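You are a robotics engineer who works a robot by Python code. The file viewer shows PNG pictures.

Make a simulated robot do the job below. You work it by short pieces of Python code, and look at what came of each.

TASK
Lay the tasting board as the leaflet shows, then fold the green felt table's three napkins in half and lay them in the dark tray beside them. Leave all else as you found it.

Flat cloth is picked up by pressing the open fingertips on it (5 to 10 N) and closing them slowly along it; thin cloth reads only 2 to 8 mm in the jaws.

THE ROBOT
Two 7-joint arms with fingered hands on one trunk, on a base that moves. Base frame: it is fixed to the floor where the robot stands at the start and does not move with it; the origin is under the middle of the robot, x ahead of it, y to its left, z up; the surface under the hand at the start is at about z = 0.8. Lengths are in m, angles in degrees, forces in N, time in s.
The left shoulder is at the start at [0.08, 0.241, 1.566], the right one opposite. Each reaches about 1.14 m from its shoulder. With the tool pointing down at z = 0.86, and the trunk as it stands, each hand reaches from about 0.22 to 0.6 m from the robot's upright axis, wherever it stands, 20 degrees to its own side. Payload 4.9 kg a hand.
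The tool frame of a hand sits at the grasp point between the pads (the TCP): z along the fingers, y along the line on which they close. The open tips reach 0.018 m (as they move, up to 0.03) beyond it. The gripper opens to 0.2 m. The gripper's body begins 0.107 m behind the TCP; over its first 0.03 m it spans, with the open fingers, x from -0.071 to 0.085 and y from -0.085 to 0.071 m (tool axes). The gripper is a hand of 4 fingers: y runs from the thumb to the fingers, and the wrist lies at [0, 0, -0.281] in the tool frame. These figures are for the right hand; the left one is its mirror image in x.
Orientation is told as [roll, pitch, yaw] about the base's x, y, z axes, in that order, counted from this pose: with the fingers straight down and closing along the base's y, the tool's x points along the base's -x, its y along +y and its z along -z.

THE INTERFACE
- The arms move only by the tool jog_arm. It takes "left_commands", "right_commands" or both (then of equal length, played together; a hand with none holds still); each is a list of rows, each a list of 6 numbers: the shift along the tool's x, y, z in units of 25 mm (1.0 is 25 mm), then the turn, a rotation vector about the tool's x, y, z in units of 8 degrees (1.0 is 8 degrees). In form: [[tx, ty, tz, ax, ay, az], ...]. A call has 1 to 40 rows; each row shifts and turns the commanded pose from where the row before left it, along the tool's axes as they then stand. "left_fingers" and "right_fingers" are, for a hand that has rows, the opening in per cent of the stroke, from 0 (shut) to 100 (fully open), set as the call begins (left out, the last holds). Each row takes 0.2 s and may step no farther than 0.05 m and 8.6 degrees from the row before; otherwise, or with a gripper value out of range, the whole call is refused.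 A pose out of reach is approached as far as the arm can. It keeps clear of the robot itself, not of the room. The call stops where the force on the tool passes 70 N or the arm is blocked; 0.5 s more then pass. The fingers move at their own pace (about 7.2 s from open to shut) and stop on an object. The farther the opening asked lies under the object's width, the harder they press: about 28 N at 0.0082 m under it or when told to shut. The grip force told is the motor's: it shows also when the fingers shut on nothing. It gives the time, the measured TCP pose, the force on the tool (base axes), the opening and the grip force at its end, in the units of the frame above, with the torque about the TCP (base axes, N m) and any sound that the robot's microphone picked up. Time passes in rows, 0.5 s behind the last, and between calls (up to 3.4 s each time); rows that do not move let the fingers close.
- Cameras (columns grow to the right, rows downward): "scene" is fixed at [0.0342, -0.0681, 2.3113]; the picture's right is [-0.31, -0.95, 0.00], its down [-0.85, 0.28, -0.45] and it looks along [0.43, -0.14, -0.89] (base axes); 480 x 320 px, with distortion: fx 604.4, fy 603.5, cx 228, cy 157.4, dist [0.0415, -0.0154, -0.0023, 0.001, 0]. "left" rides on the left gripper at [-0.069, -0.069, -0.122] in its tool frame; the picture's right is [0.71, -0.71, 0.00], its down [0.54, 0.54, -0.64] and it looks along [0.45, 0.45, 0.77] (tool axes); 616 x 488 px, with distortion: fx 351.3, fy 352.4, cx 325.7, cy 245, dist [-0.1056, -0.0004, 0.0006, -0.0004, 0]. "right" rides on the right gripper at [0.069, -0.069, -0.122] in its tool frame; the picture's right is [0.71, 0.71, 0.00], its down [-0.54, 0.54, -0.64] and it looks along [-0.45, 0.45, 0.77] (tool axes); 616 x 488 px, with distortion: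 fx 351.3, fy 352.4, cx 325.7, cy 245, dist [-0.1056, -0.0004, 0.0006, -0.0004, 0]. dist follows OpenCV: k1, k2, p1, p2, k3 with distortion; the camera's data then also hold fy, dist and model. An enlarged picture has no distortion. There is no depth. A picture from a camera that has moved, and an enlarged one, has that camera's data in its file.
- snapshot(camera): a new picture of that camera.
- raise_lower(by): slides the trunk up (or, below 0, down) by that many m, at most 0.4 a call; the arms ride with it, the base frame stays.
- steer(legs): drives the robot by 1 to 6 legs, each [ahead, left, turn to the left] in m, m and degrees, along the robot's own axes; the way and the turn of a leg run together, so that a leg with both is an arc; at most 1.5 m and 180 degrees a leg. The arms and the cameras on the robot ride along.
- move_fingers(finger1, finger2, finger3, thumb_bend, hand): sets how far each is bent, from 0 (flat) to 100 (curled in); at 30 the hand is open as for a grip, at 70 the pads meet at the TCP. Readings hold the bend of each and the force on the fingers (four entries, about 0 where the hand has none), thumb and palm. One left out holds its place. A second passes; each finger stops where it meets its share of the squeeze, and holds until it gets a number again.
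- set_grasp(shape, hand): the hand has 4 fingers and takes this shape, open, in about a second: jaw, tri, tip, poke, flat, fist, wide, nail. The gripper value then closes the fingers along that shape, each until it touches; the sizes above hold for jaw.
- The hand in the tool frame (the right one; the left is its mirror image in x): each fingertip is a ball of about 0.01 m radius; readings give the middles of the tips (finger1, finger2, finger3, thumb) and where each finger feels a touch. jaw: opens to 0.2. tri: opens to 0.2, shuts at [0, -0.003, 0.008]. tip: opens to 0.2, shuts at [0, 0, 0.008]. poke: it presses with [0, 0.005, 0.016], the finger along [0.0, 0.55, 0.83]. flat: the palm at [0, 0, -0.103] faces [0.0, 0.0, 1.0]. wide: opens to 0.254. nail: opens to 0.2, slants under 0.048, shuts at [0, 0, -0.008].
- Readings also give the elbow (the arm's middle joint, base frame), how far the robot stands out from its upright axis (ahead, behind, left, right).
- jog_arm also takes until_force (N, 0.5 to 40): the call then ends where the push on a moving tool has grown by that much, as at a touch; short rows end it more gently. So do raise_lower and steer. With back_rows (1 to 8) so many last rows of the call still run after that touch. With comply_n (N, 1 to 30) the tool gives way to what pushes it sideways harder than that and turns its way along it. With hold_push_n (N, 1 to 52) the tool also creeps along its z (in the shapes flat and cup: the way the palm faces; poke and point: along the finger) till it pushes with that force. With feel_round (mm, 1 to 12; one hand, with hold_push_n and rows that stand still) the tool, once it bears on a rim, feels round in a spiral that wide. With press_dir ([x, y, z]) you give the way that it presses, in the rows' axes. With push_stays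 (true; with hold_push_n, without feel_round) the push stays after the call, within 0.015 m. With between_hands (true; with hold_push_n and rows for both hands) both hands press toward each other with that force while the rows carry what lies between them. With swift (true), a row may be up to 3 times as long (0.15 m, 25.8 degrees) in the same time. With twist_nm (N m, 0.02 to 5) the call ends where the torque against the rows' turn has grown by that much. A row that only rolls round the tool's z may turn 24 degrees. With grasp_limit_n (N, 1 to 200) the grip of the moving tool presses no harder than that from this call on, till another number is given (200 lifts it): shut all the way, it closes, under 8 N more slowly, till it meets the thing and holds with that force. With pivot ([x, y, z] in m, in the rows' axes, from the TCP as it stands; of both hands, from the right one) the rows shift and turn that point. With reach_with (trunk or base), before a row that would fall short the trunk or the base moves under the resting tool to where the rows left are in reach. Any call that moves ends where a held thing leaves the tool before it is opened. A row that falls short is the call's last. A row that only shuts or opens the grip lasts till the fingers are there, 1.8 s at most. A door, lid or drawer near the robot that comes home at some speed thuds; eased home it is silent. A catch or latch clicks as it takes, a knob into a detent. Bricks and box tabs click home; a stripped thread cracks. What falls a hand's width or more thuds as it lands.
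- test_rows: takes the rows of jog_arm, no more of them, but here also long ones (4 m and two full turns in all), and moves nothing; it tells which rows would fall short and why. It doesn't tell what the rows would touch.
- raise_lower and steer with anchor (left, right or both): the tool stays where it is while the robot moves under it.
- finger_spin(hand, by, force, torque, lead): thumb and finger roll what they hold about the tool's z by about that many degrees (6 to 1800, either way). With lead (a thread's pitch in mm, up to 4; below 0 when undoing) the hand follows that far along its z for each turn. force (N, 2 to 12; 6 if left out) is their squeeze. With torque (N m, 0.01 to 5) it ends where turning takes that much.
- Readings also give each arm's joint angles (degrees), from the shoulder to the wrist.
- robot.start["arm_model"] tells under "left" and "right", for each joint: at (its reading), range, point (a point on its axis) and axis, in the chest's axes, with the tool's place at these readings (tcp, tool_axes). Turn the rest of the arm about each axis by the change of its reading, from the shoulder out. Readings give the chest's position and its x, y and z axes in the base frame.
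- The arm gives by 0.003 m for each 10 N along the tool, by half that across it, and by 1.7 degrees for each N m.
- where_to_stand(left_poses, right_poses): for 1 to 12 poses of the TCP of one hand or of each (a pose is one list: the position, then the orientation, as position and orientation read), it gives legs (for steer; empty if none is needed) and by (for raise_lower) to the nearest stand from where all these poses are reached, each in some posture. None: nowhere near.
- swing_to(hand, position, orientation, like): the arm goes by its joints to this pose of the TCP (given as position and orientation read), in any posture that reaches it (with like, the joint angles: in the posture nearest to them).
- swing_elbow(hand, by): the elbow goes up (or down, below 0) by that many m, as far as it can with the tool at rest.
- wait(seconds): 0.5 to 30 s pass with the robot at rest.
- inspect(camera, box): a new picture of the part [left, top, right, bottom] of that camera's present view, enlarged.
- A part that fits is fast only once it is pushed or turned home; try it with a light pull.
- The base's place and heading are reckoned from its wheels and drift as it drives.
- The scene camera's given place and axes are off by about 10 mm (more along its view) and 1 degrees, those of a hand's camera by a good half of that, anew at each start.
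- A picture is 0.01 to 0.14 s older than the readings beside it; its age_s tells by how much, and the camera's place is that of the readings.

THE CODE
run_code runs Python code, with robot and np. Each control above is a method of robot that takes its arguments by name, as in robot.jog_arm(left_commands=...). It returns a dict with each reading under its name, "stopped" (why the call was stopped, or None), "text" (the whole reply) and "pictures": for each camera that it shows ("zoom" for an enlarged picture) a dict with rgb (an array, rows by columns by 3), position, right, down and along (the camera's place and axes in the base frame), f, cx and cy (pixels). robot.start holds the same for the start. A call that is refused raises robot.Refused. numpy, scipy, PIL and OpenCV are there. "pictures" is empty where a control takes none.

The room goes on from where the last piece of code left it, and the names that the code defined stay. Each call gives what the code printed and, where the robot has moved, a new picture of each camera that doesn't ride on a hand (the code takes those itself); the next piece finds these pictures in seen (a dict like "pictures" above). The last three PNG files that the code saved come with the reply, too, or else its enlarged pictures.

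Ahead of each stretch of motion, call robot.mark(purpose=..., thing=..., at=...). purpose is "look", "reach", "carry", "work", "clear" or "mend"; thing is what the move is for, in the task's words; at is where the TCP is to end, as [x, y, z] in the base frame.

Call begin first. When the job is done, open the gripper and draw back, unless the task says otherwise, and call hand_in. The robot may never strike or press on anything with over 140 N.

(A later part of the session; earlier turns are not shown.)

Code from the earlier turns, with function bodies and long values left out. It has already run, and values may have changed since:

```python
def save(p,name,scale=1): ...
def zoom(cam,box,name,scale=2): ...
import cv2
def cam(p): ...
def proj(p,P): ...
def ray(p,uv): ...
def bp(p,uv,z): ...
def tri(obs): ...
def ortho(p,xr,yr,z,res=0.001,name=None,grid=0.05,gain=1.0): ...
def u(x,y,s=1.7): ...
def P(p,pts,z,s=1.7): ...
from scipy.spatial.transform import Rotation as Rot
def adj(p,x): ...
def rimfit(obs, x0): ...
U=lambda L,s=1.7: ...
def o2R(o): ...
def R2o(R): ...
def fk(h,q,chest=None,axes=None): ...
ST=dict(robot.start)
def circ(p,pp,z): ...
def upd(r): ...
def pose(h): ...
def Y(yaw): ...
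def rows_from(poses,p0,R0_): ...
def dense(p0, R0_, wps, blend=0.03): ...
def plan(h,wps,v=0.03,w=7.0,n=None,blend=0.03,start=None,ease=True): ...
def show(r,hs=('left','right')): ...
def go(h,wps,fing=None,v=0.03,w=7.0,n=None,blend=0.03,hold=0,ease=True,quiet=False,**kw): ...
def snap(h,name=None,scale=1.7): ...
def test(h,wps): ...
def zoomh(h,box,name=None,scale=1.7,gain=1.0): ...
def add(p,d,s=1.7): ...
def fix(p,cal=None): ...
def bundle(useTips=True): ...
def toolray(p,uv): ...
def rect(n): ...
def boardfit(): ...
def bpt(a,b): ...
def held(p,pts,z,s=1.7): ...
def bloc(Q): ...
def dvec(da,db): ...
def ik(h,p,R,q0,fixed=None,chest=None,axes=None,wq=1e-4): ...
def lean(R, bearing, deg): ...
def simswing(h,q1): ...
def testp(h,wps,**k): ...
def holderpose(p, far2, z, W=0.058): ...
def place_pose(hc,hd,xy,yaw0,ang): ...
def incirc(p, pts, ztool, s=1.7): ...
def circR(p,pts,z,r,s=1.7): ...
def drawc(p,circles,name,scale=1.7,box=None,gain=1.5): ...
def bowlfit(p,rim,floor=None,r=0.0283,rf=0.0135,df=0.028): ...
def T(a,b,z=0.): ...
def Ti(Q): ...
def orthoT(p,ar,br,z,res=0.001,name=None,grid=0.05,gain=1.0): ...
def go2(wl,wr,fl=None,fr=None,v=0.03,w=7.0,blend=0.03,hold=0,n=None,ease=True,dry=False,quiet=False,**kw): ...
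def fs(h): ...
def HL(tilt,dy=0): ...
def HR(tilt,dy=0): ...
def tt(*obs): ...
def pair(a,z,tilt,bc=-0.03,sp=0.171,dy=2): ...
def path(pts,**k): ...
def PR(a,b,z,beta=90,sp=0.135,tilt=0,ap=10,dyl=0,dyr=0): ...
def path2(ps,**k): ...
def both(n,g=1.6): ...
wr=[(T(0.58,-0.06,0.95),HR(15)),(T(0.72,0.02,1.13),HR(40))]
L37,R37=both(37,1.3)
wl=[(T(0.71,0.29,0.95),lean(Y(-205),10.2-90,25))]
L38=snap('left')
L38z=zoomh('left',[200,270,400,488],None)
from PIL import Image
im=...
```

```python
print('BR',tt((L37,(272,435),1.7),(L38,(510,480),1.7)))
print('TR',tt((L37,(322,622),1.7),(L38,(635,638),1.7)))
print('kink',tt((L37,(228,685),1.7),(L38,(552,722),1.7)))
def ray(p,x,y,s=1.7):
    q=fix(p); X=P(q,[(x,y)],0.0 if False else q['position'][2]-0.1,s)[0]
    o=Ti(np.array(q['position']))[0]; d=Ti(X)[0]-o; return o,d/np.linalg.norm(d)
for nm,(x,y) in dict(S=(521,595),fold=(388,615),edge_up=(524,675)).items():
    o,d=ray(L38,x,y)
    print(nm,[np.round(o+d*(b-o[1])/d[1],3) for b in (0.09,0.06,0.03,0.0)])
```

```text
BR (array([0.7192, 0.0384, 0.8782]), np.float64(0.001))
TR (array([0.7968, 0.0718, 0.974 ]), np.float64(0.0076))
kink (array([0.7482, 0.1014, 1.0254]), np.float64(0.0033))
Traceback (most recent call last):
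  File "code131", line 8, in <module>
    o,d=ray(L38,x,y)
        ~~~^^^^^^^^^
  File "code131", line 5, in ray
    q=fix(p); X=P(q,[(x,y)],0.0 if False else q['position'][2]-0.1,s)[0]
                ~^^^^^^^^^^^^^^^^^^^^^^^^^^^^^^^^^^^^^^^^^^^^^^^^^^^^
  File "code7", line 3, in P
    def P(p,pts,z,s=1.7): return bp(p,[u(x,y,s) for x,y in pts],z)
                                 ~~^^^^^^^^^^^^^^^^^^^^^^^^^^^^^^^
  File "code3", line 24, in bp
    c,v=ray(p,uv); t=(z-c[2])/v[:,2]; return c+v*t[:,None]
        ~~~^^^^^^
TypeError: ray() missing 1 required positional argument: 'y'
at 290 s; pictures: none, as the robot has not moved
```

```python
def ray(p,uv):
    c,R,K,d=cam(p)
    n=cv2.undistortPointsIter(np.array(uv,float).reshape(-1,1,2),K,d,None,None,(3,100,1e-9)).reshape(-1,2)
    v=np.c_[n,np.ones(len(n))]@R
    return c,v/np.linalg.norm(v,axis=1,keepdims=True)
def rayT(p,x,y,s=1.7):
    c,v=ray(fix(p),[u(x,y,s)]); o_=Ti(c)[0]; return o_,Ti(c+v[0])[0]-o_
for nm,(x,y) in dict(S=(521,595),fold=(388,615),edge_up=(524,675),top=(510,825),topn=(425,795)).items():
    o_,d_=rayT(L38,x,y)
    print(nm,[np.round(o_+d_*(b-o_[1])/d_[1],3) for b in (0.12,0.09,0.06,0.03)])
for nm,(x,y) in dict(l=(820,30),l2=(790,210),gap=(585,50),r=(467,60)).items():
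    o_,d_=rayT(R37,x,y)
    print(nm,[np.round(o_+d_*(z_-o_[2])/d_[2],3) for z_ in (1.1,1.05,1.0,0.95)])
L37z=L37['rgb'][230:430,100:220]
Image.fromarray(np.clip(L37z*1.8,0,255).astype('uint8')).resize((600,1000),Image.LANCZOS).rotate(180).save('L37z.png')
```

```text
S [array([0.726, 0.12 , 0.969]), array([0.729, 0.09 , 0.964]), array([0.732, 0.06 , 0.959]), array([0.735, 0.03 , 0.955])]
fold [array([0.662, 0.12 , 0.985]), array([0.659, 0.09 , 0.982]), array([0.655, 0.06 , 0.979]), array([0.652, 0.03 , 0.976])]
edge_up [array([0.731, 0.12 , 1.007]), array([0.735, 0.09 , 1.006]), array([0.738, 0.06 , 1.005]), array([0.742, 0.03 , 1.004])]
top [array([0.731, 0.12 , 1.074]), array([0.734, 0.09 , 1.079]), array([0.737, 0.06 , 1.084]), array([0.741, 0.03 , 1.09 ])]
topn [array([0.691, 0.12 , 1.063]), array([0.69 , 0.09 , 1.068]), array([0.69 , 0.06 , 1.072]), array([0.689, 0.03 , 1.077])]
l [array([0.639, 0.053, 1.1  ]), array([0.689, 0.082, 1.05 ]), array([0.739, 0.11 , 1.   ]), array([0.789, 0.139, 0.95 ])]
l2 [array([0.688, 0.067, 1.1  ]), array([0.777, 0.107, 1.05 ]), array([0.865, 0.147, 1.   ]), array([0.953, 0.186, 0.95 ])]
gap [array([0.644, 0.021, 1.1  ]), array([0.698, 0.025, 1.05 ]), array([0.753, 0.029, 1.   ]), array([0.807, 0.032, 0.95 ])]
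r [array([0.646, 0.004, 1.1  ]), array([ 0.701, -0.005,  1.05 ]), array([ 0.757, -0.014,  1.   ]), array([ 0.812, -0.024,  0.95 ])]
at 290 s; pictures: L37z.png
```

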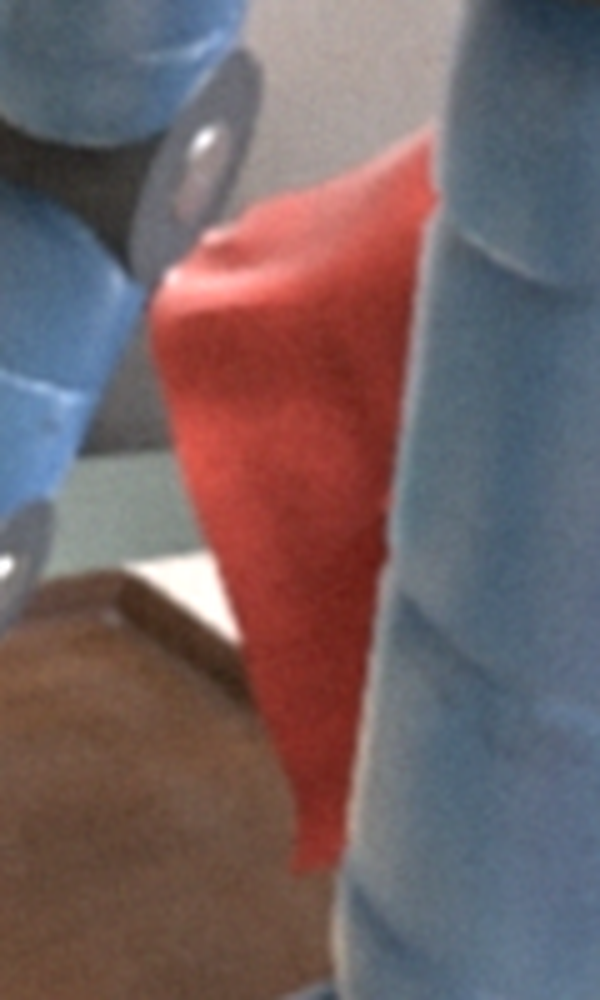

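```python
Rzd=lambda d: Rot.from_euler('z',d,degrees=True).as_matrix()
RLg=lean(Y(-96.8),10.2-62,65)
Sp=T(0.663,-0.016,0.966)
wr=[(T(0.74,-0.04,1.13),Rzd(80)@HR(40))]
wl=[(T(0.64,0.19,1.0),lean(Y(-140),10.2-75,50)),(Sp-0.12*RLg[:,2],RLg)]
print(Ti(wl[-1][0]))
print(go2(wl,wr,v=0.025,w=7,dry=True))
print(go2(wl+[(Sp+0.01*RLg[:,2],RLg)],wr+[wr[0]],v=0.025,w=7,dry=True))
```

```text
[[0.6119 0.08   1.0167]]
(18, ['every row is in reach'])
(23, ['every row is in reach'])
at 290 s; pictures: scene
```

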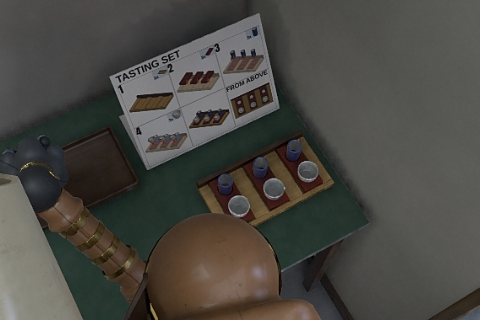

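```python
robot.mark(purpose="mend",thing="red napkin",at=[float(x) for x in wl[-1][0]])
r=go2(wl,wr,fl=28,v=0.022,w=6,hold=3)
L39,R39_=both(39,1.5)
S39=zoomh('scene',[10,120,150,250],'S39.png',scale=2.5,gain=1.7)
```

```text
t 295.5 stopped None chest z 1.5382
left [0.5875, 0.1865, 1.0172] [56.5, -39.8, -119.0] F [1.5, 3.3, -1.1] w 0.0556 g 0.0 elbow [0.015, 0.416, 1.104]
   q [-30.8, -19.5, 18.0, 119.0, 57.6, -57.9, -13.4] ff [0.1, 0.0, 0.0, 0.0, 0.0, 0.1] tips [[-0.038, 0.0002, 0.0073], [0.0, 0.0371, 0.0079], [0.0376, -0.0005, 0.0075], [-0.0004, -0.0381, 0.0076]]
right [0.735, 0.0907, 1.1301] [30.6, -27.0, 37.7] F [-3.5, 0.2, -3.5] w 0.0016 g 27.7 elbow [0.382, -0.132, 1.128]
   q [20.7, 18.9, -15.2, 109.5, 50.1, -113.6, -104.2] ff [0.0, 0.1, 0.0, 0.0, 0.1, 0.0] tips [[0.0132, 0.0027, 0.0079], [-0.0046, 0.0105, 0.007], [-0.0132, 0.0007, 0.0093], [-0.0001, -0.0091, 0.0078]]
  + left_mean force [0.94, 3.04, -1.07]
  + right_mean force [-3.4, 0.61, -3.2]
  + left joints allow a turn about the tool's z of [230.0, -190.0]
  + right joints allow a turn about the tool's z of [270.0, -70.0]
T [[0.6112 0.0795 1.0172]] [[ 0.7394 -0.0409  1.1301]]
at 296 s; pictures: scene, L39.png, R39.png, S39.png
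```

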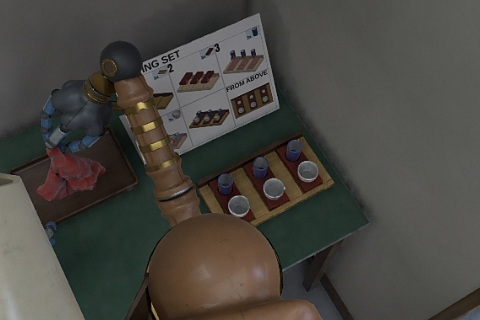

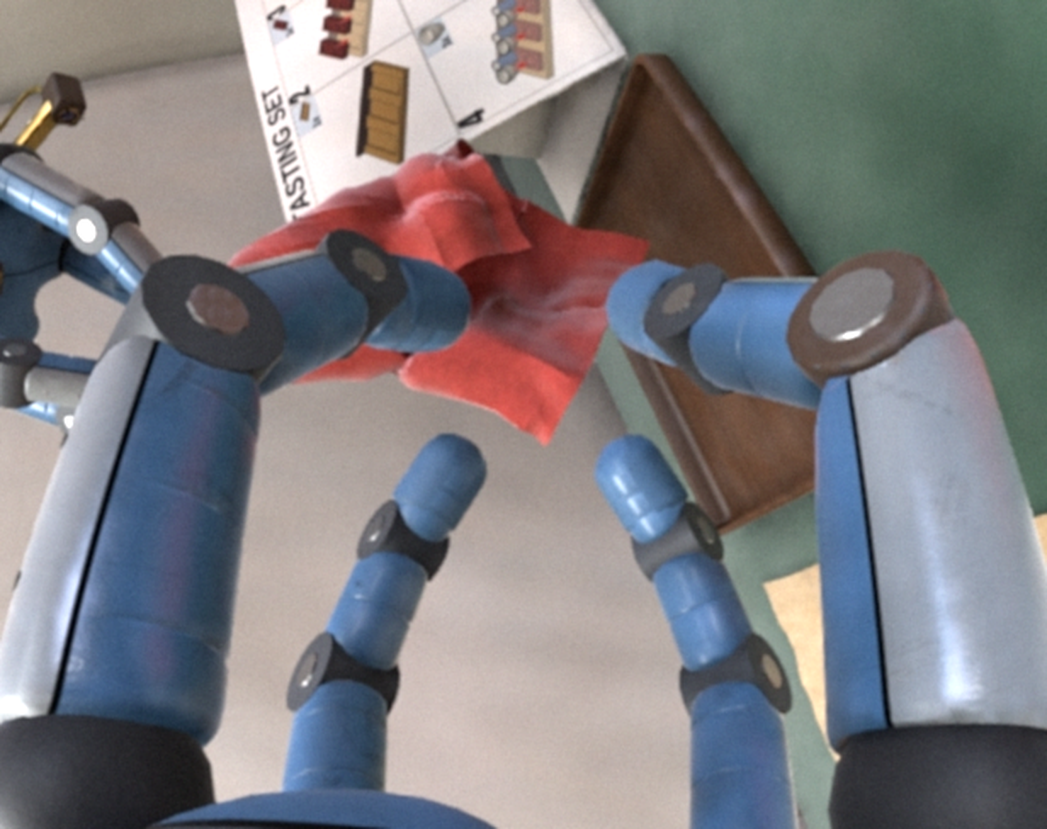

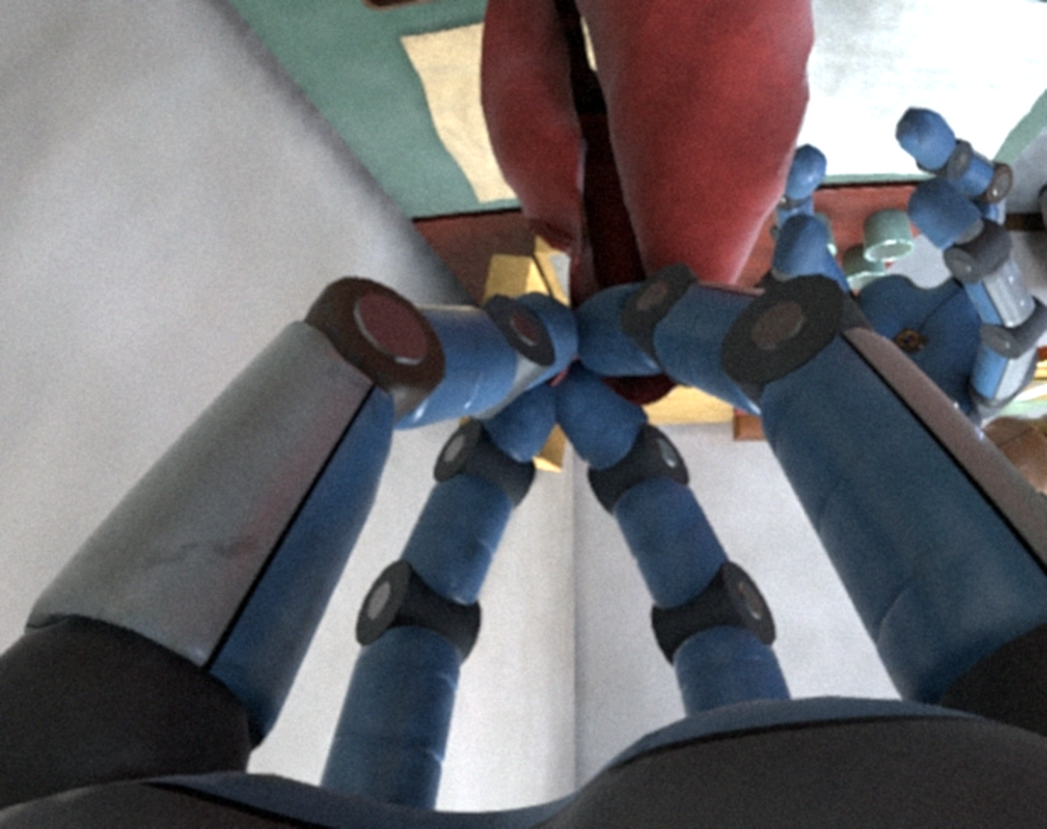

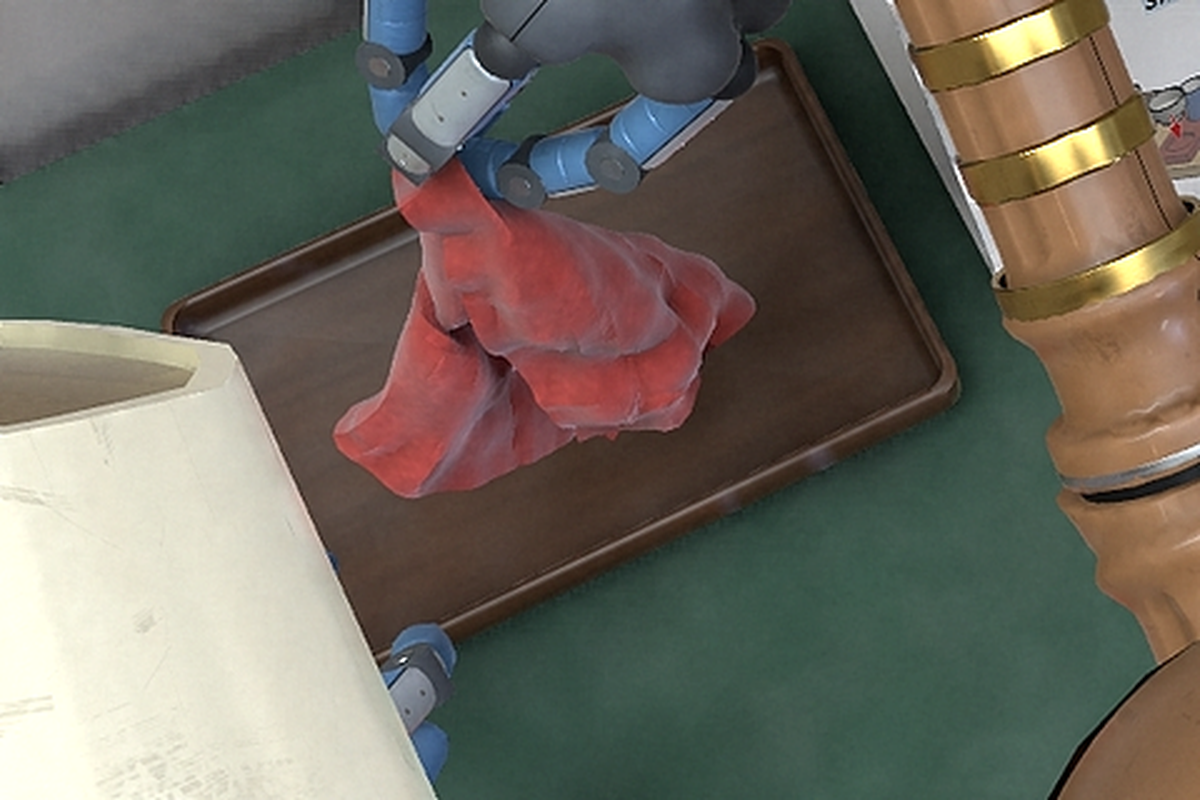

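```python
S39z=zoomh('scene',[42,148,112,205],'S39z.png',scale=2.5,gain=1.8)
L39z=zoomh('left',[200,70,400,270],'L39z.png',scale=1.8,gain=1.6)
print('S',tt((L39,(530,246),1.7),(S39,(577,441),2.5)))
print('BR',tt((L39,(648,240),1.7),(S39,(612,440),2.5)))
print('X',tt((L39,(546,445),1.7),(S39,(335,437),2.5)))
```

```text
S (array([ 0.6821, -0.0279,  0.9643]), np.float64(0.0006))
BR (array([ 0.7137, -0.0387,  0.8828]), np.float64(0.003))
X (array([0.7202, 0.0534, 0.9813]), np.float64(0.0006))
at 296 s; pictures: S39z.png, L39z.png
```

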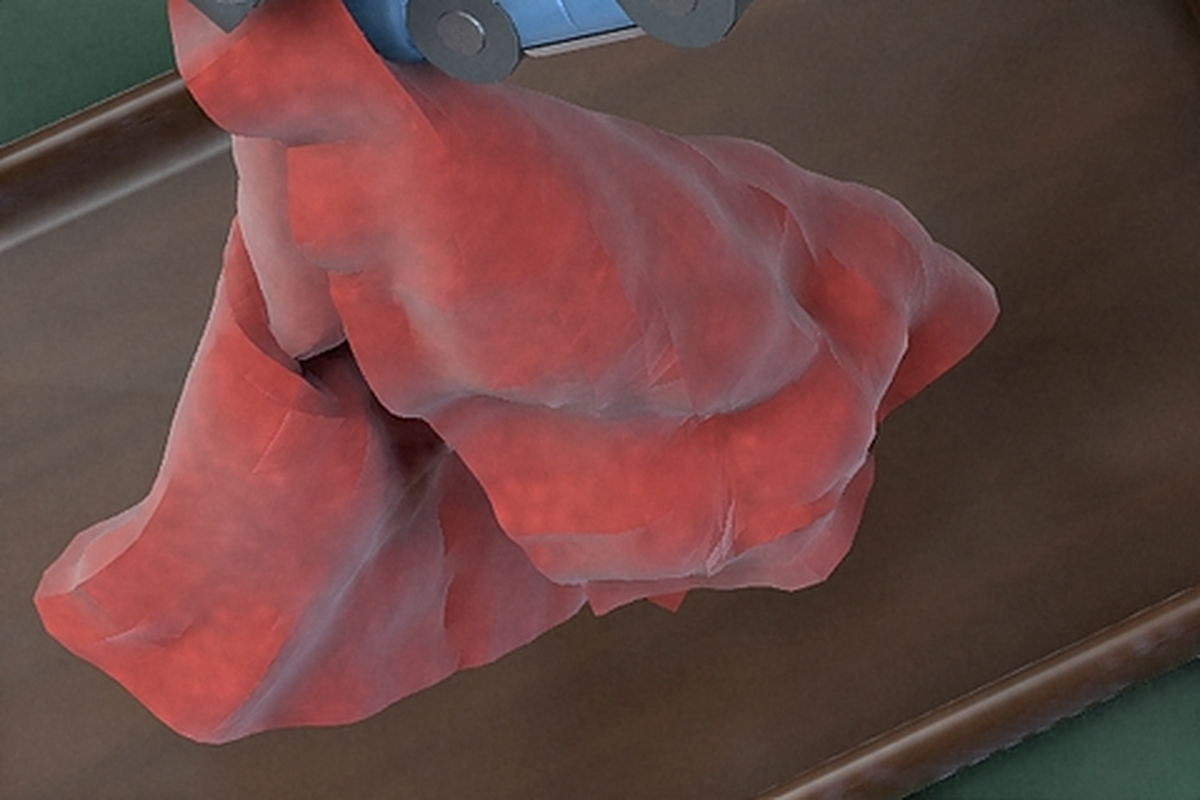

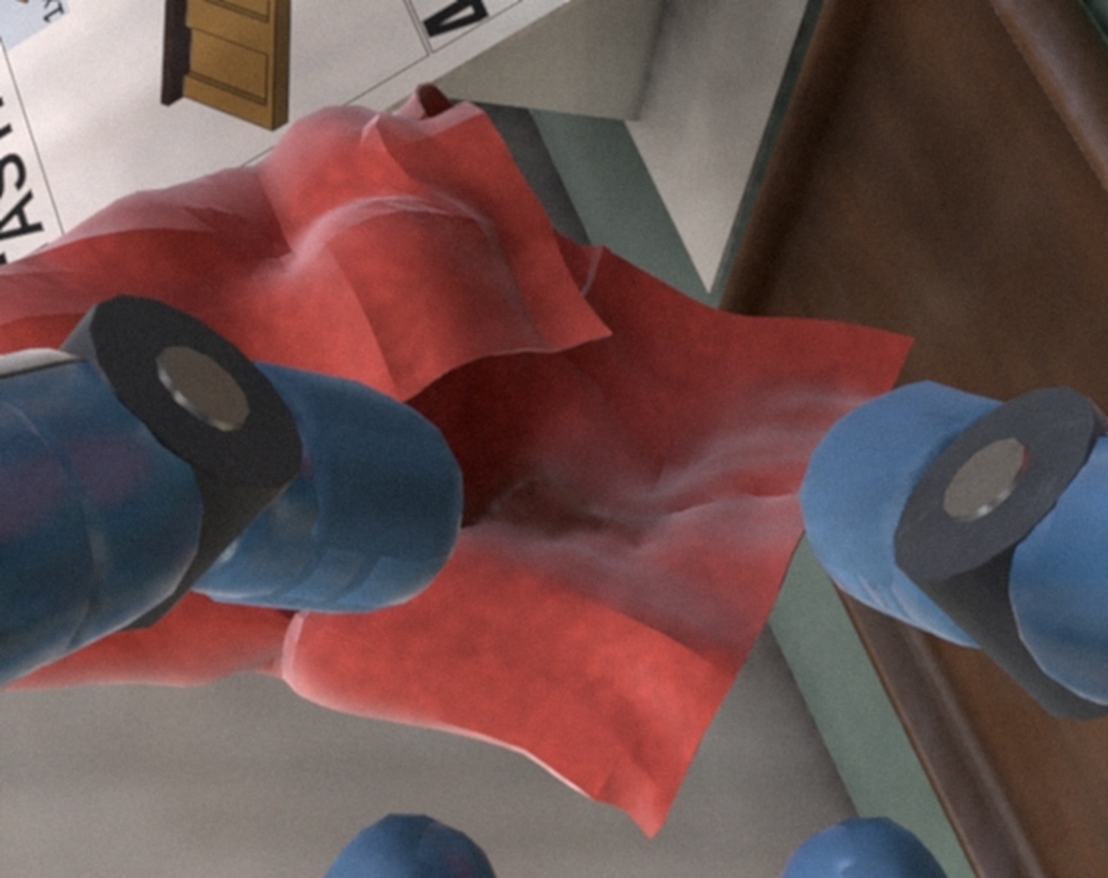

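```python
print('S',tt((L39z,(611,335),1.8),(S39z,(597,615),2.5)))
for sp_ in [(440,437),(400,415),(470,465),(525,550),(555,582)]:
    print('edge',sp_,tt((L39z,(402,401),1.8),(S39z,sp_,2.5)),tt((L39z,(490,355),1.8),(S39z,sp_,2.5)),tt((L39z,(545,351),1.8),(S39z,sp_,2.5)))
for sp_ in [(825,583),(790,592),(860,525)]:
    print('bottom',sp_,tt((L39z,(482,110),1.8),(S39z,sp_,2.5)))
print('ridge',tt((L39z,(738,675),1.8),(S39z,(215,743),2.5)))
print('body',tt((L39z,(800,495),1.8),(S39z,(460,668),2.5)),tt((L39z,(640,545),1.8),(S39z,(440,520),2.5)))
print('fold',tt((L39z,(428,86),1.8),(S39z,(998,310),2.5)),tt((L39z,(603,247),1.8),(S39z,(998,310),2.5)))
```

```text
S (array([ 0.6811, -0.0288,  0.9639]), np.float64(0.0009))
edge (440, 437) (array([ 0.697 , -0.0255,  1.0051]), np.float64(0.0091)) (array([ 0.7006, -0.0282,  0.9883]), np.float64(0.0148)) (array([ 0.7051, -0.0285,  0.977 ]), np.float64(0.0163))
edge (400, 415) (array([ 0.7003, -0.0238,  1.0062]), np.float64(0.0128)) (array([ 0.7038, -0.0263,  0.9896]), np.float64(0.0186)) (array([ 0.7082, -0.0266,  0.9783]), np.float64(0.0201))
edge (470, 465) (array([ 0.6925, -0.0258,  1.0047]), np.float64(0.006)) (array([ 0.6963, -0.0286,  0.9879]), np.float64(0.0116)) (array([ 0.7008, -0.0289,  0.9767]), np.float64(0.0131))
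edge (525, 550) (array([ 0.6787, -0.0234,  1.0051]), np.float64(0.0007)) (array([ 0.6827, -0.0262,  0.9887]), np.float64(0.0046)) (array([ 0.687 , -0.0266,  0.9779]), np.float64(0.006))
edge (555, 582) (array([ 0.6735, -0.0233,  1.005 ]), np.float64(0.0039)) (array([ 0.6776, -0.0262,  0.9886]), np.float64(0.0013)) (array([ 0.6818, -0.0266,  0.9779]), np.float64(0.0026))
bottom (825, 583) (array([ 0.6614, -0.0658,  0.9775]), np.float64(0.0007))
bottom (790, 592) (array([ 0.6595, -0.0611,  0.9799]), np.float64(0.0029))
bottom (860, 525) (array([ 0.6705, -0.0753,  0.9732]), np.float64(0.0008))
ridge (array([0.6904, 0.0381, 0.9645]), np.float64(0.0002))
body (array([ 0.7013, -0.001 ,  0.9303]), np.float64(0.001)) (array([ 0.7162, -0.0086,  0.9584]), np.float64(0.0027))
fold (array([ 0.6986, -0.1125,  0.9692]), np.float64(0.001)) (array([ 0.7323, -0.1065,  0.9228]), np.float64(0.0104))
at 296 s; pictures: none, as the robot has not moved
```

```python
RLg=lean(Y(-106.8),10.2-72,65)
zt=RLg[:,2]; lat=T(0.95,0.31,0)-T(0,0,0)
Gp=T(0.668,-0.051,0.99)-0.008*zt
wl=[(Gp-0.085*zt+0.004*lat,RLg),(Gp-0.04*zt+0.012*lat,RLg)]
print(testp('left',wl,v=0.015,w=5))
robot.mark(purpose="mend",thing="red napkin",at=[float(x) for x in Gp])
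r=go('left',wl,fing=25,v=0.015,w=5,blend=0.02)
L40=snap('left'); save(dict(rgb=np.clip(L40['rgb']*1.5,0,255)),'L40.png',1.7)
S40=zoomh('scene',[35,148,115,225],'S40.png',scale=2.5,gain=1.8)
```

```text
every row is in reach
t 298.8 stopped None chest z 1.5382
left [0.6563, 0.112, 1.0097] [56.6, -40.1, -128.8] F [0.8, 2.1, 0.0] w 0.051 g 0.0 elbow [0.121, 0.377, 1.089]
   q [-33.8, -4.9, 18.3, 106.0, 57.4, -65.5, -18.3] ff [0.1, 0.1, 0.0, 0.0, 0.1, 0.1] tips [[-0.0341, -0.0003, 0.008], [0.0001, 0.0338, 0.0085], [0.0345, 0.0004, 0.0087], [0.0005, -0.0346, 0.0073]]
  + left joints allow a turn about the tool's z of [150.0, -190.0]
at 299 s; pictures: scene, L40.png, S40.png
```

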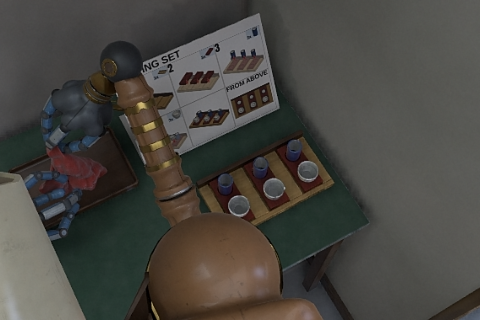

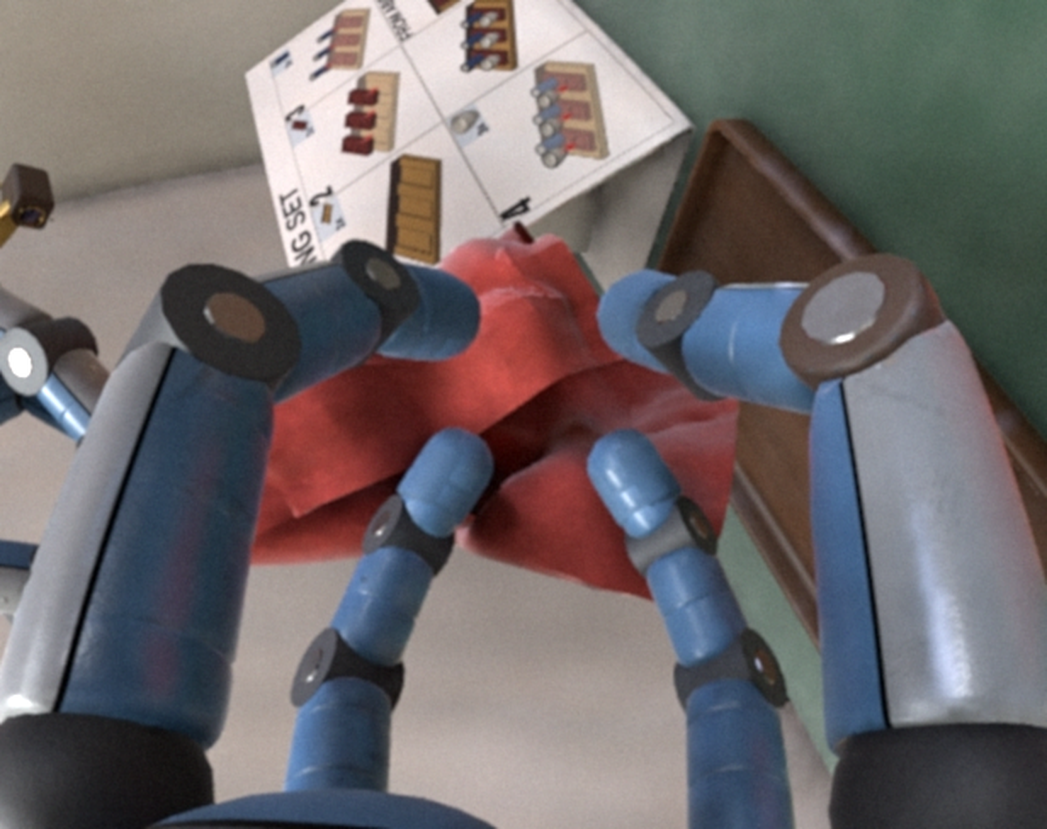

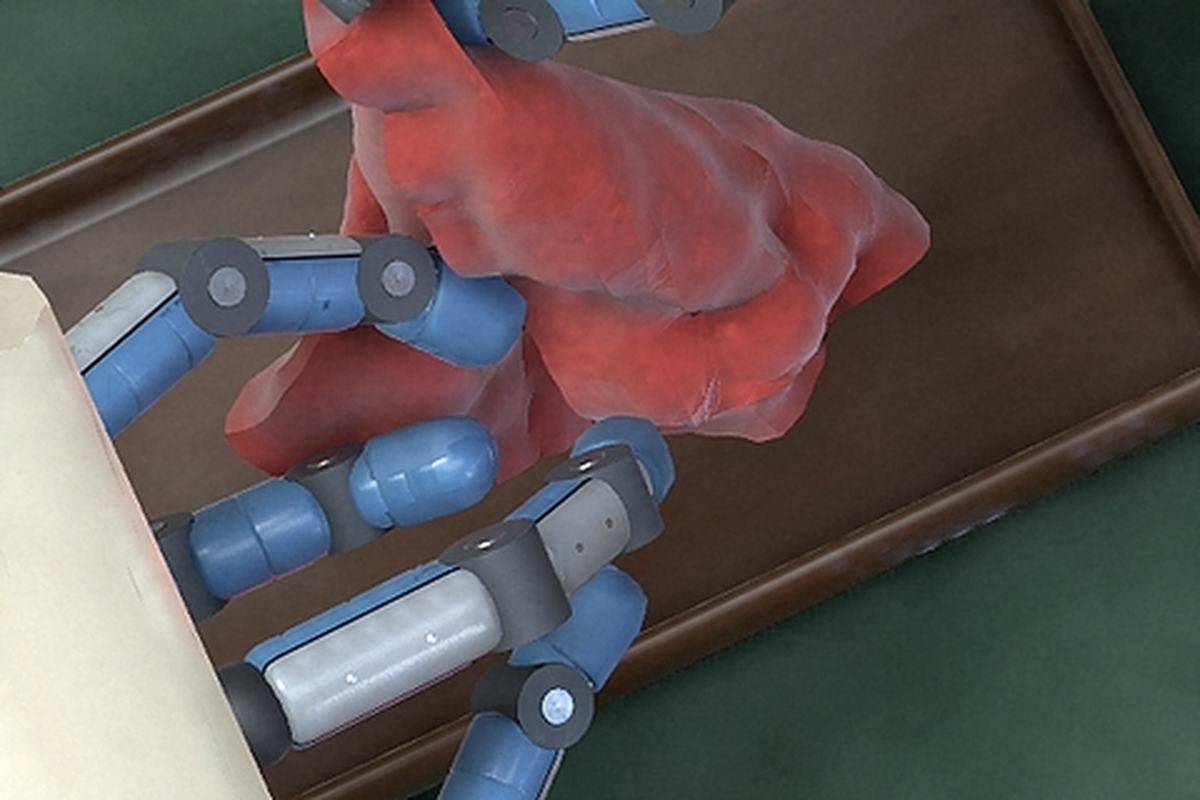

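```python
p,R=pose('left'); tp=p+np.array(ST['left_fingertips'])@R.T; print(Ti(tp))
print(proj(fix(L40),tp)*1.7); print(proj(fix(S40),tp)*2.5)
# edge curve by epipolar matching
El=np.array([(620,361),(590,368),(560,380),(520,408),(480,434),(440,458),(395,477),(340,498),(297,517)],float)
Es=np.array([(425,205),(432,240),(455,272),(500,275),(523,285),(526,325),(545,360),(565,400),(590,420)],float)
Esd=np.vstack([np.linspace(Es[i],Es[i+1],8) for i in range(len(Es)-1)])
for e in El:
    best=min(((tt((L40,tuple(e),1.7),(S40,tuple(s_),2.5)),tuple(s_)) for s_ in Esd),key=lambda t:t[0][1])
    print(e,best[0],np.round(best[1]))
```

```text
[[ 0.6481 -0.03    1.0281]
 [ 0.6941 -0.0154  1.0276]
 [ 0.6884  0.0038  0.9841]
 [ 0.6416 -0.0099  0.9842]]
[[442.2373 322.0408]
 [460.6598 462.0132]
 [620.2188 463.0388]
 [638.3521 324.2112]]
[[616.9092 463.8761]
 [479.0261 325.9993]
 [456.9795 458.6025]
 [589.295  600.0163]]
[620. 361.] (array([ 0.6884, -0.0281,  0.9681]), np.float64(0.0033)) [590. 420.]
[590. 368.] (array([ 0.6837, -0.0275,  0.9804]), np.float64(0.0014)) [590. 420.]
[560. 380.] (array([ 0.6813, -0.0261,  0.992 ]), np.float64(0.0)) [583. 414.]
[520. 408.] (array([ 0.6878, -0.0242,  1.0055]), np.float64(0.0)) [551. 371.]
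[480. 434.] (array([ 0.6989, -0.0256,  1.0177]), np.float64(0.0001)) [525. 308.]
[440. 458.] (array([ 0.7023, -0.0232,  1.0318]), np.float64(0.0002)) [494. 275.]
[395. 477.] (array([ 0.6974, -0.0189,  1.0471]), np.float64(0.0001)) [468. 273.]
[340. 498.] (array([ 0.6954, -0.0165,  1.0637]), np.float64(0.0001)) [442. 254.]
[297. 517.] (array([ 0.7011, -0.018 ,  1.0768]), np.float64(0.0004)) [425. 205.]
at 299 s; pictures: none, as the robot has not moved
```

```python
p0=pose('left')[0]; dz=np.array([0,0,1.])
wl=[(p0-0.012*dz+0.007*lat,RLg),(p0-0.012*dz+0.007*lat+0.03*zt,RLg),(p0-0.006*dz-0.002*lat+0.043*zt,RLg)]
r=go('left',wl,fing=21,v=0.009,w=5,blend=0.008,quiet=True)
print(Ti(pose('left')[0]),r['stopped'])
L41=snap('left'); save(dict(rgb=np.clip(L41['rgb']*1.5,0,255)),'L41.png',1.7)
S41=zoomh('scene',[40,148,115,220],'S41.png',scale=2.5,gain=1.8)
```

```text
[[ 0.6762 -0.0432  0.9852]] None
at 302 s; pictures: scene, L41.png, S41.png
```

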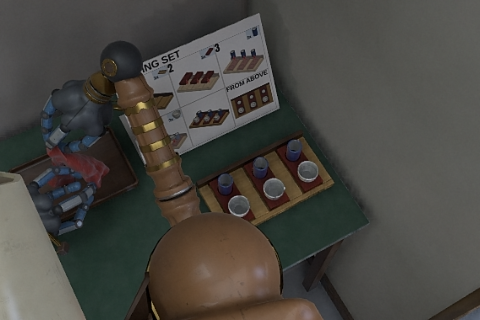

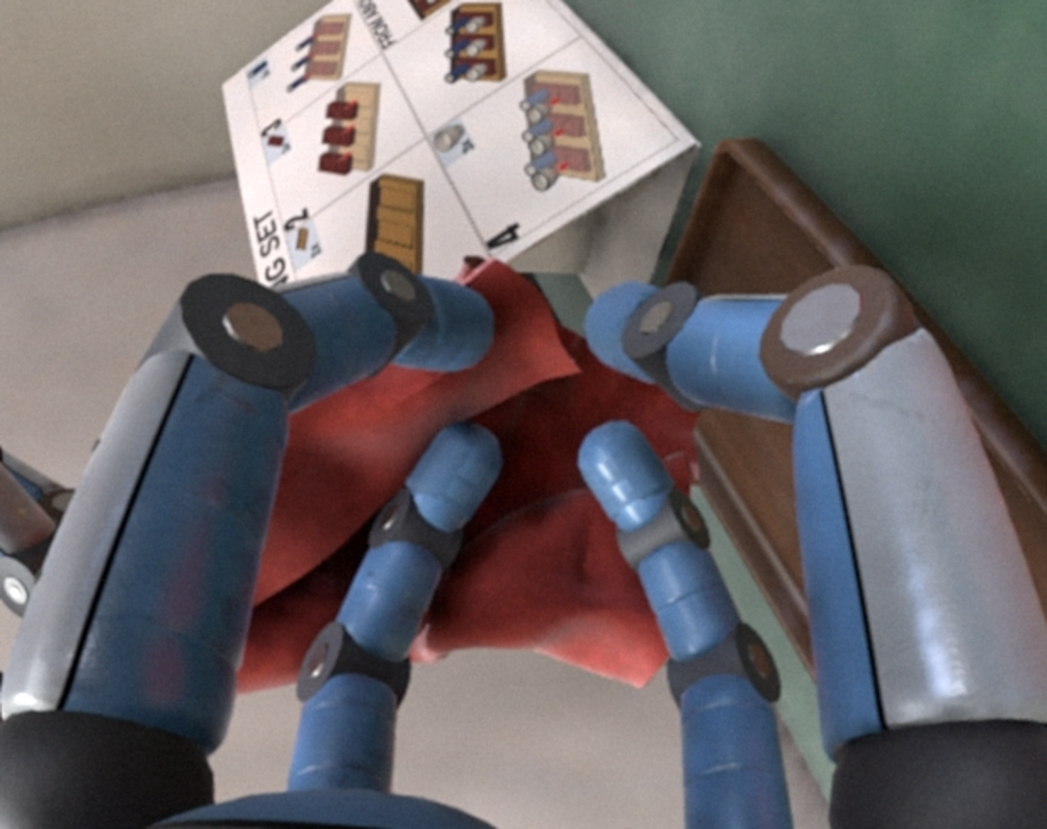

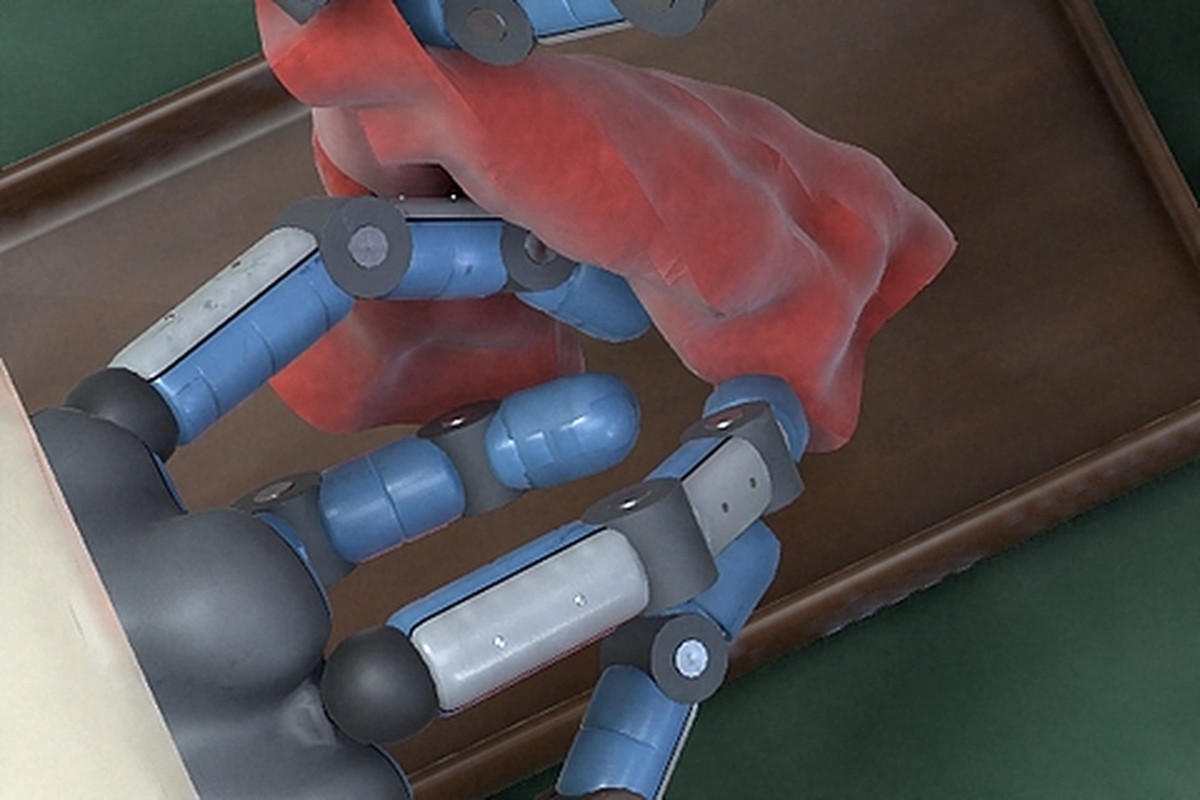

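```python
def edgefit(Lp,El,Sp_,Es):
    p,R=pose('left')
    Es=np.array(Es,float); Esd=np.vstack([np.linspace(Es[i],Es[i+1],10) for i in range(len(Es)-1)])
    for e in El:
        best=min(((tt((Lp,tuple(e),1.7),(Sp_,tuple(s_),2.5)),tuple(s_)) for s_ in Esd),key=lambda t:t[0][1])
        X=T(*best[0][0])-p; up=np.cross(zt,lat); up*=np.sign(up[2])
        print(e,best[0],np.round(best[1]),'along/lat/up',np.round([X@zt,X@lat,X@up],4))
edgefit(L41,[(580,372),(545,381),(510,398),(470,418),(420,465),(370,515),(300,578)],S41,[(450,190),(520,225),(580,262),(625,280),(660,335),(690,368),(720,388)])
print(tt((L41,(497,259),1.7),(S41,(835,450),2.5)))
```

```text
(580, 372) (array([ 0.6907, -0.0625,  0.9614]), np.float64(0.0011)) [720. 388.] along/lat/up [ 0.0308  0.0078 -0.0119]
(545, 381) (array([ 0.6866, -0.0612,  0.9744]), np.float64(0.0001)) [713. 384.] along/lat/up [ 0.023   0.0043 -0.0012]
(510, 398) (array([ 0.6862, -0.0585,  0.9867]), np.float64(0.0002)) [690. 368.] along/lat/up [0.0153 0.0047 0.0088]
(470, 418) (array([ 0.6877, -0.0567,  0.9995]), np.float64(0.0002)) [667. 342.] along/lat/up [0.0088 0.0067 0.0198]
(420, 465) (array([ 0.699 , -0.0533,  1.0157]), np.float64(0.0002)) [615. 276.] along/lat/up [0.0021 0.0185 0.0346]
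(370, 515) (array([ 0.7026, -0.0449,  1.033 ]), np.float64(0.0001)) [553. 246.] along/lat/up [-0.0113  0.0246  0.0474]
(300, 578) (array([ 0.7065, -0.0357,  1.0552]), np.float64(0.0002)) [481. 206.] along/lat/up [-0.0276  0.0311  0.0643]
(array([ 0.6535, -0.079 ,  0.9849]), np.float64(0.0012))
at 302 s; pictures: none, as the robot has not moved
```

```python
print({k:v for k,v in ST.items() if 'bend' in k or 'shape' in k})
up=np.cross(zt,lat); up*=np.sign(up[2])
r=upd(robot.move_fingers(finger1=45,hand='left')); print(ST['left_fingertips'],{k:v for k,v in ST.items() if 'bend' in k})
p0=pose('left')[0]
r=go('left',[(p0-0.012*zt+0.015*lat-0.009*up,RLg)],v=0.009,quiet=True)
print(Ti(pose('left')[0]),r['stopped'],ST['left_fingertips'])
L42=snap('left'); save(dict(rgb=np.clip(L42['rgb']*1.5,0,255)),'L42.png',1.7)
S42=zoomh('scene',[40,148,115,220],'S42.png',scale=2.5,gain=1.8)
```

```text
{'left_shape': 'jaw', 'left_bend': [62.0, 62.0, 62.0, 61.0], 'right_shape': 'jaw', 'right_bend': [69.0, 70.0, 68.0, 70.0]}
[[-0.0641, 0.001, 0.009], [-0.0003, 0.0303, 0.0089], [0.0296, 0.0, 0.0079], [0.0, -0.0316, 0.0086]] {'left_bend': [48.0, 62.0, 62.0, 61.0], 'right_bend': [69.0, 70.0, 68.0, 70.0]}
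[[ 0.6856 -0.0243  0.9824]] None [[-0.0718, 0.0007, 0.008], [-0.0003, 0.0303, 0.0089], [0.0296, 0.0, 0.0079], [0.0, -0.0316, 0.0086]]
at 306 s; pictures: scene, L42.png, S42.png
```

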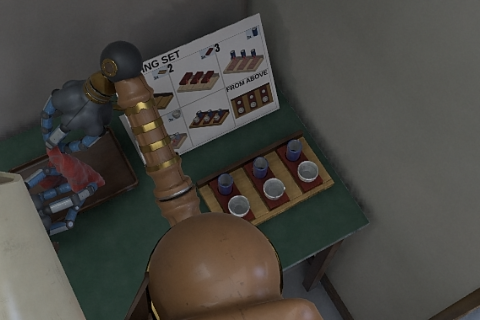

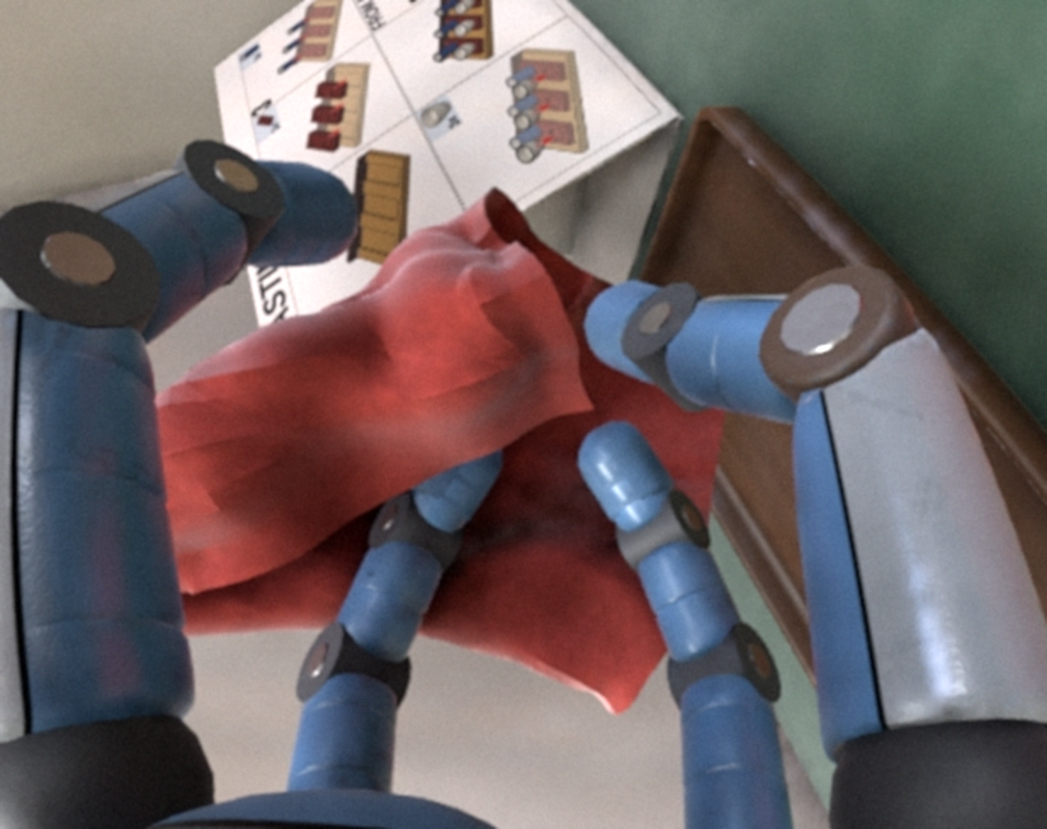

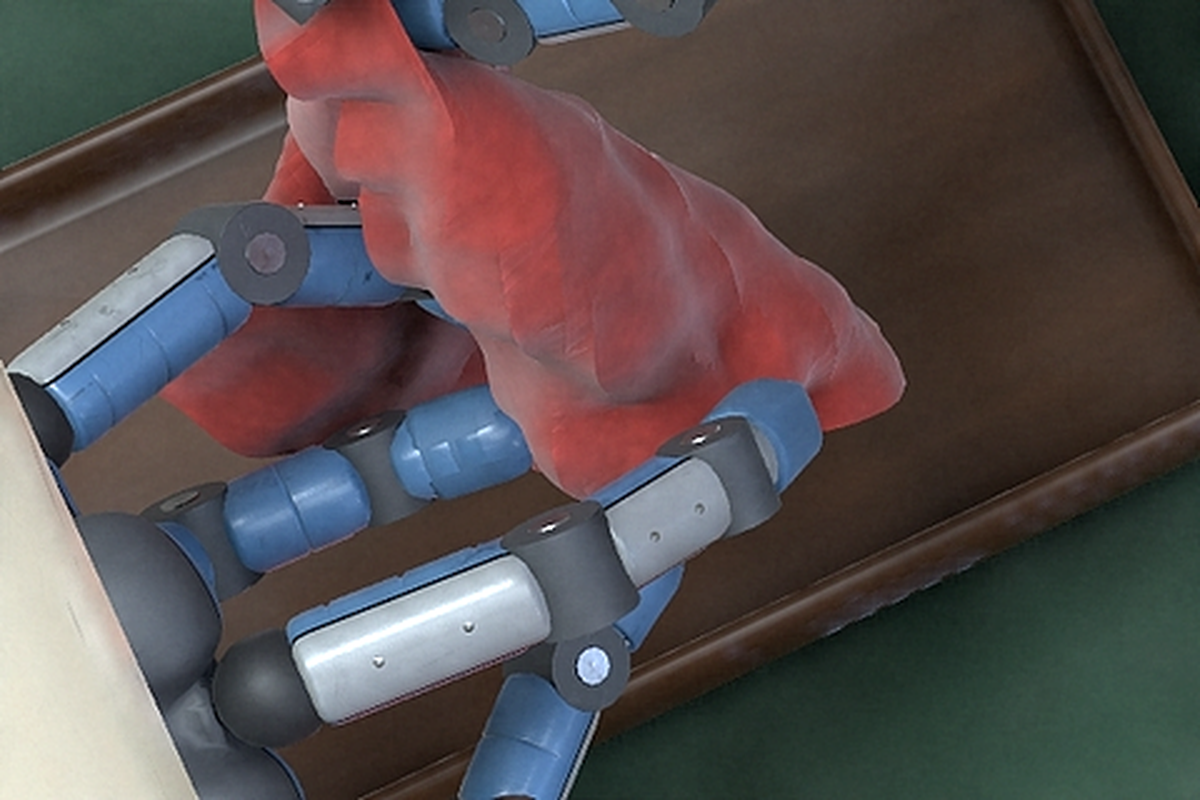

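```python
edgefit(L42,[(593,409),(555,417),(515,441),(470,462),(410,490),(340,535),(270,572)],S42,[(362,200),(368,260),(420,285),(480,345),(495,400),(530,445),(533,470)])
print(tt((L42,(593,409),1.7),(S42,(533,470),2.5)))
```

```text
(593, 409) (array([ 0.6875, -0.0208,  0.9679]), np.float64(0.0028)) [533. 470.] along/lat/up [ 0.0036  0.0029 -0.0143]
(555, 417) (array([ 0.6825, -0.0203,  0.9802]), np.float64(0.0014)) [533. 470.] along/lat/up [-0.0034 -0.0018 -0.004 ]
(515, 441) (array([ 0.6869, -0.0208,  0.9906]), np.float64(0.0001)) [522. 435.] along/lat/up [-0.0061  0.0023  0.0062]
(470, 462) (array([ 0.6881, -0.0198,  1.0031]), np.float64(0.0002)) [503. 410.] along/lat/up [-0.012   0.0037  0.0173]
(410, 490) (array([ 0.6981, -0.0217,  1.0186]), np.float64(0.0004)) [473. 338.] along/lat/up [-0.014   0.0126  0.0334]
(340, 535) (array([ 0.7024, -0.0179,  1.0384]), np.float64(0.0001)) [427. 292.] along/lat/up [-0.0245  0.0179  0.0503]
(270, 572) (array([ 0.7016, -0.0135,  1.0565]), np.float64(0.0003)) [385. 268.] along/lat/up [-0.0361  0.0185  0.0648]
(array([ 0.6875, -0.0208,  0.9679]), np.float64(0.0028))
at 306 s; pictures: none, as the robot has not moved
```

```python
p0=pose('left')[0]
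r=go('left',[(p0+0.018*zt-0.002*lat+0.004*up,RLg)],v=0.007,quiet=True)
L43=snap('left'); save(dict(rgb=np.clip(L43['rgb']*1.5,0,255)),'L43.png',1.7)
r=upd(robot.move_fingers(finger1=62,hand='left'))
L44=snap('left'); save(dict(rgb=np.clip(L44['rgb']*1.5,0,255)),'L44.png',1.7)
S44=zoomh('scene',[40,148,115,220],'S44.png',scale=2.5,gain=1.8)
print(ST['left_fingertips'])
```

```text
[[-0.0427, 0.0006, 0.0098], [-0.0003, 0.0303, 0.0089], [0.0296, 0.0, 0.0079], [0.0, -0.0316, 0.0086]]
at 311 s; pictures: scene, L43.png, L44.png, S44.png
```

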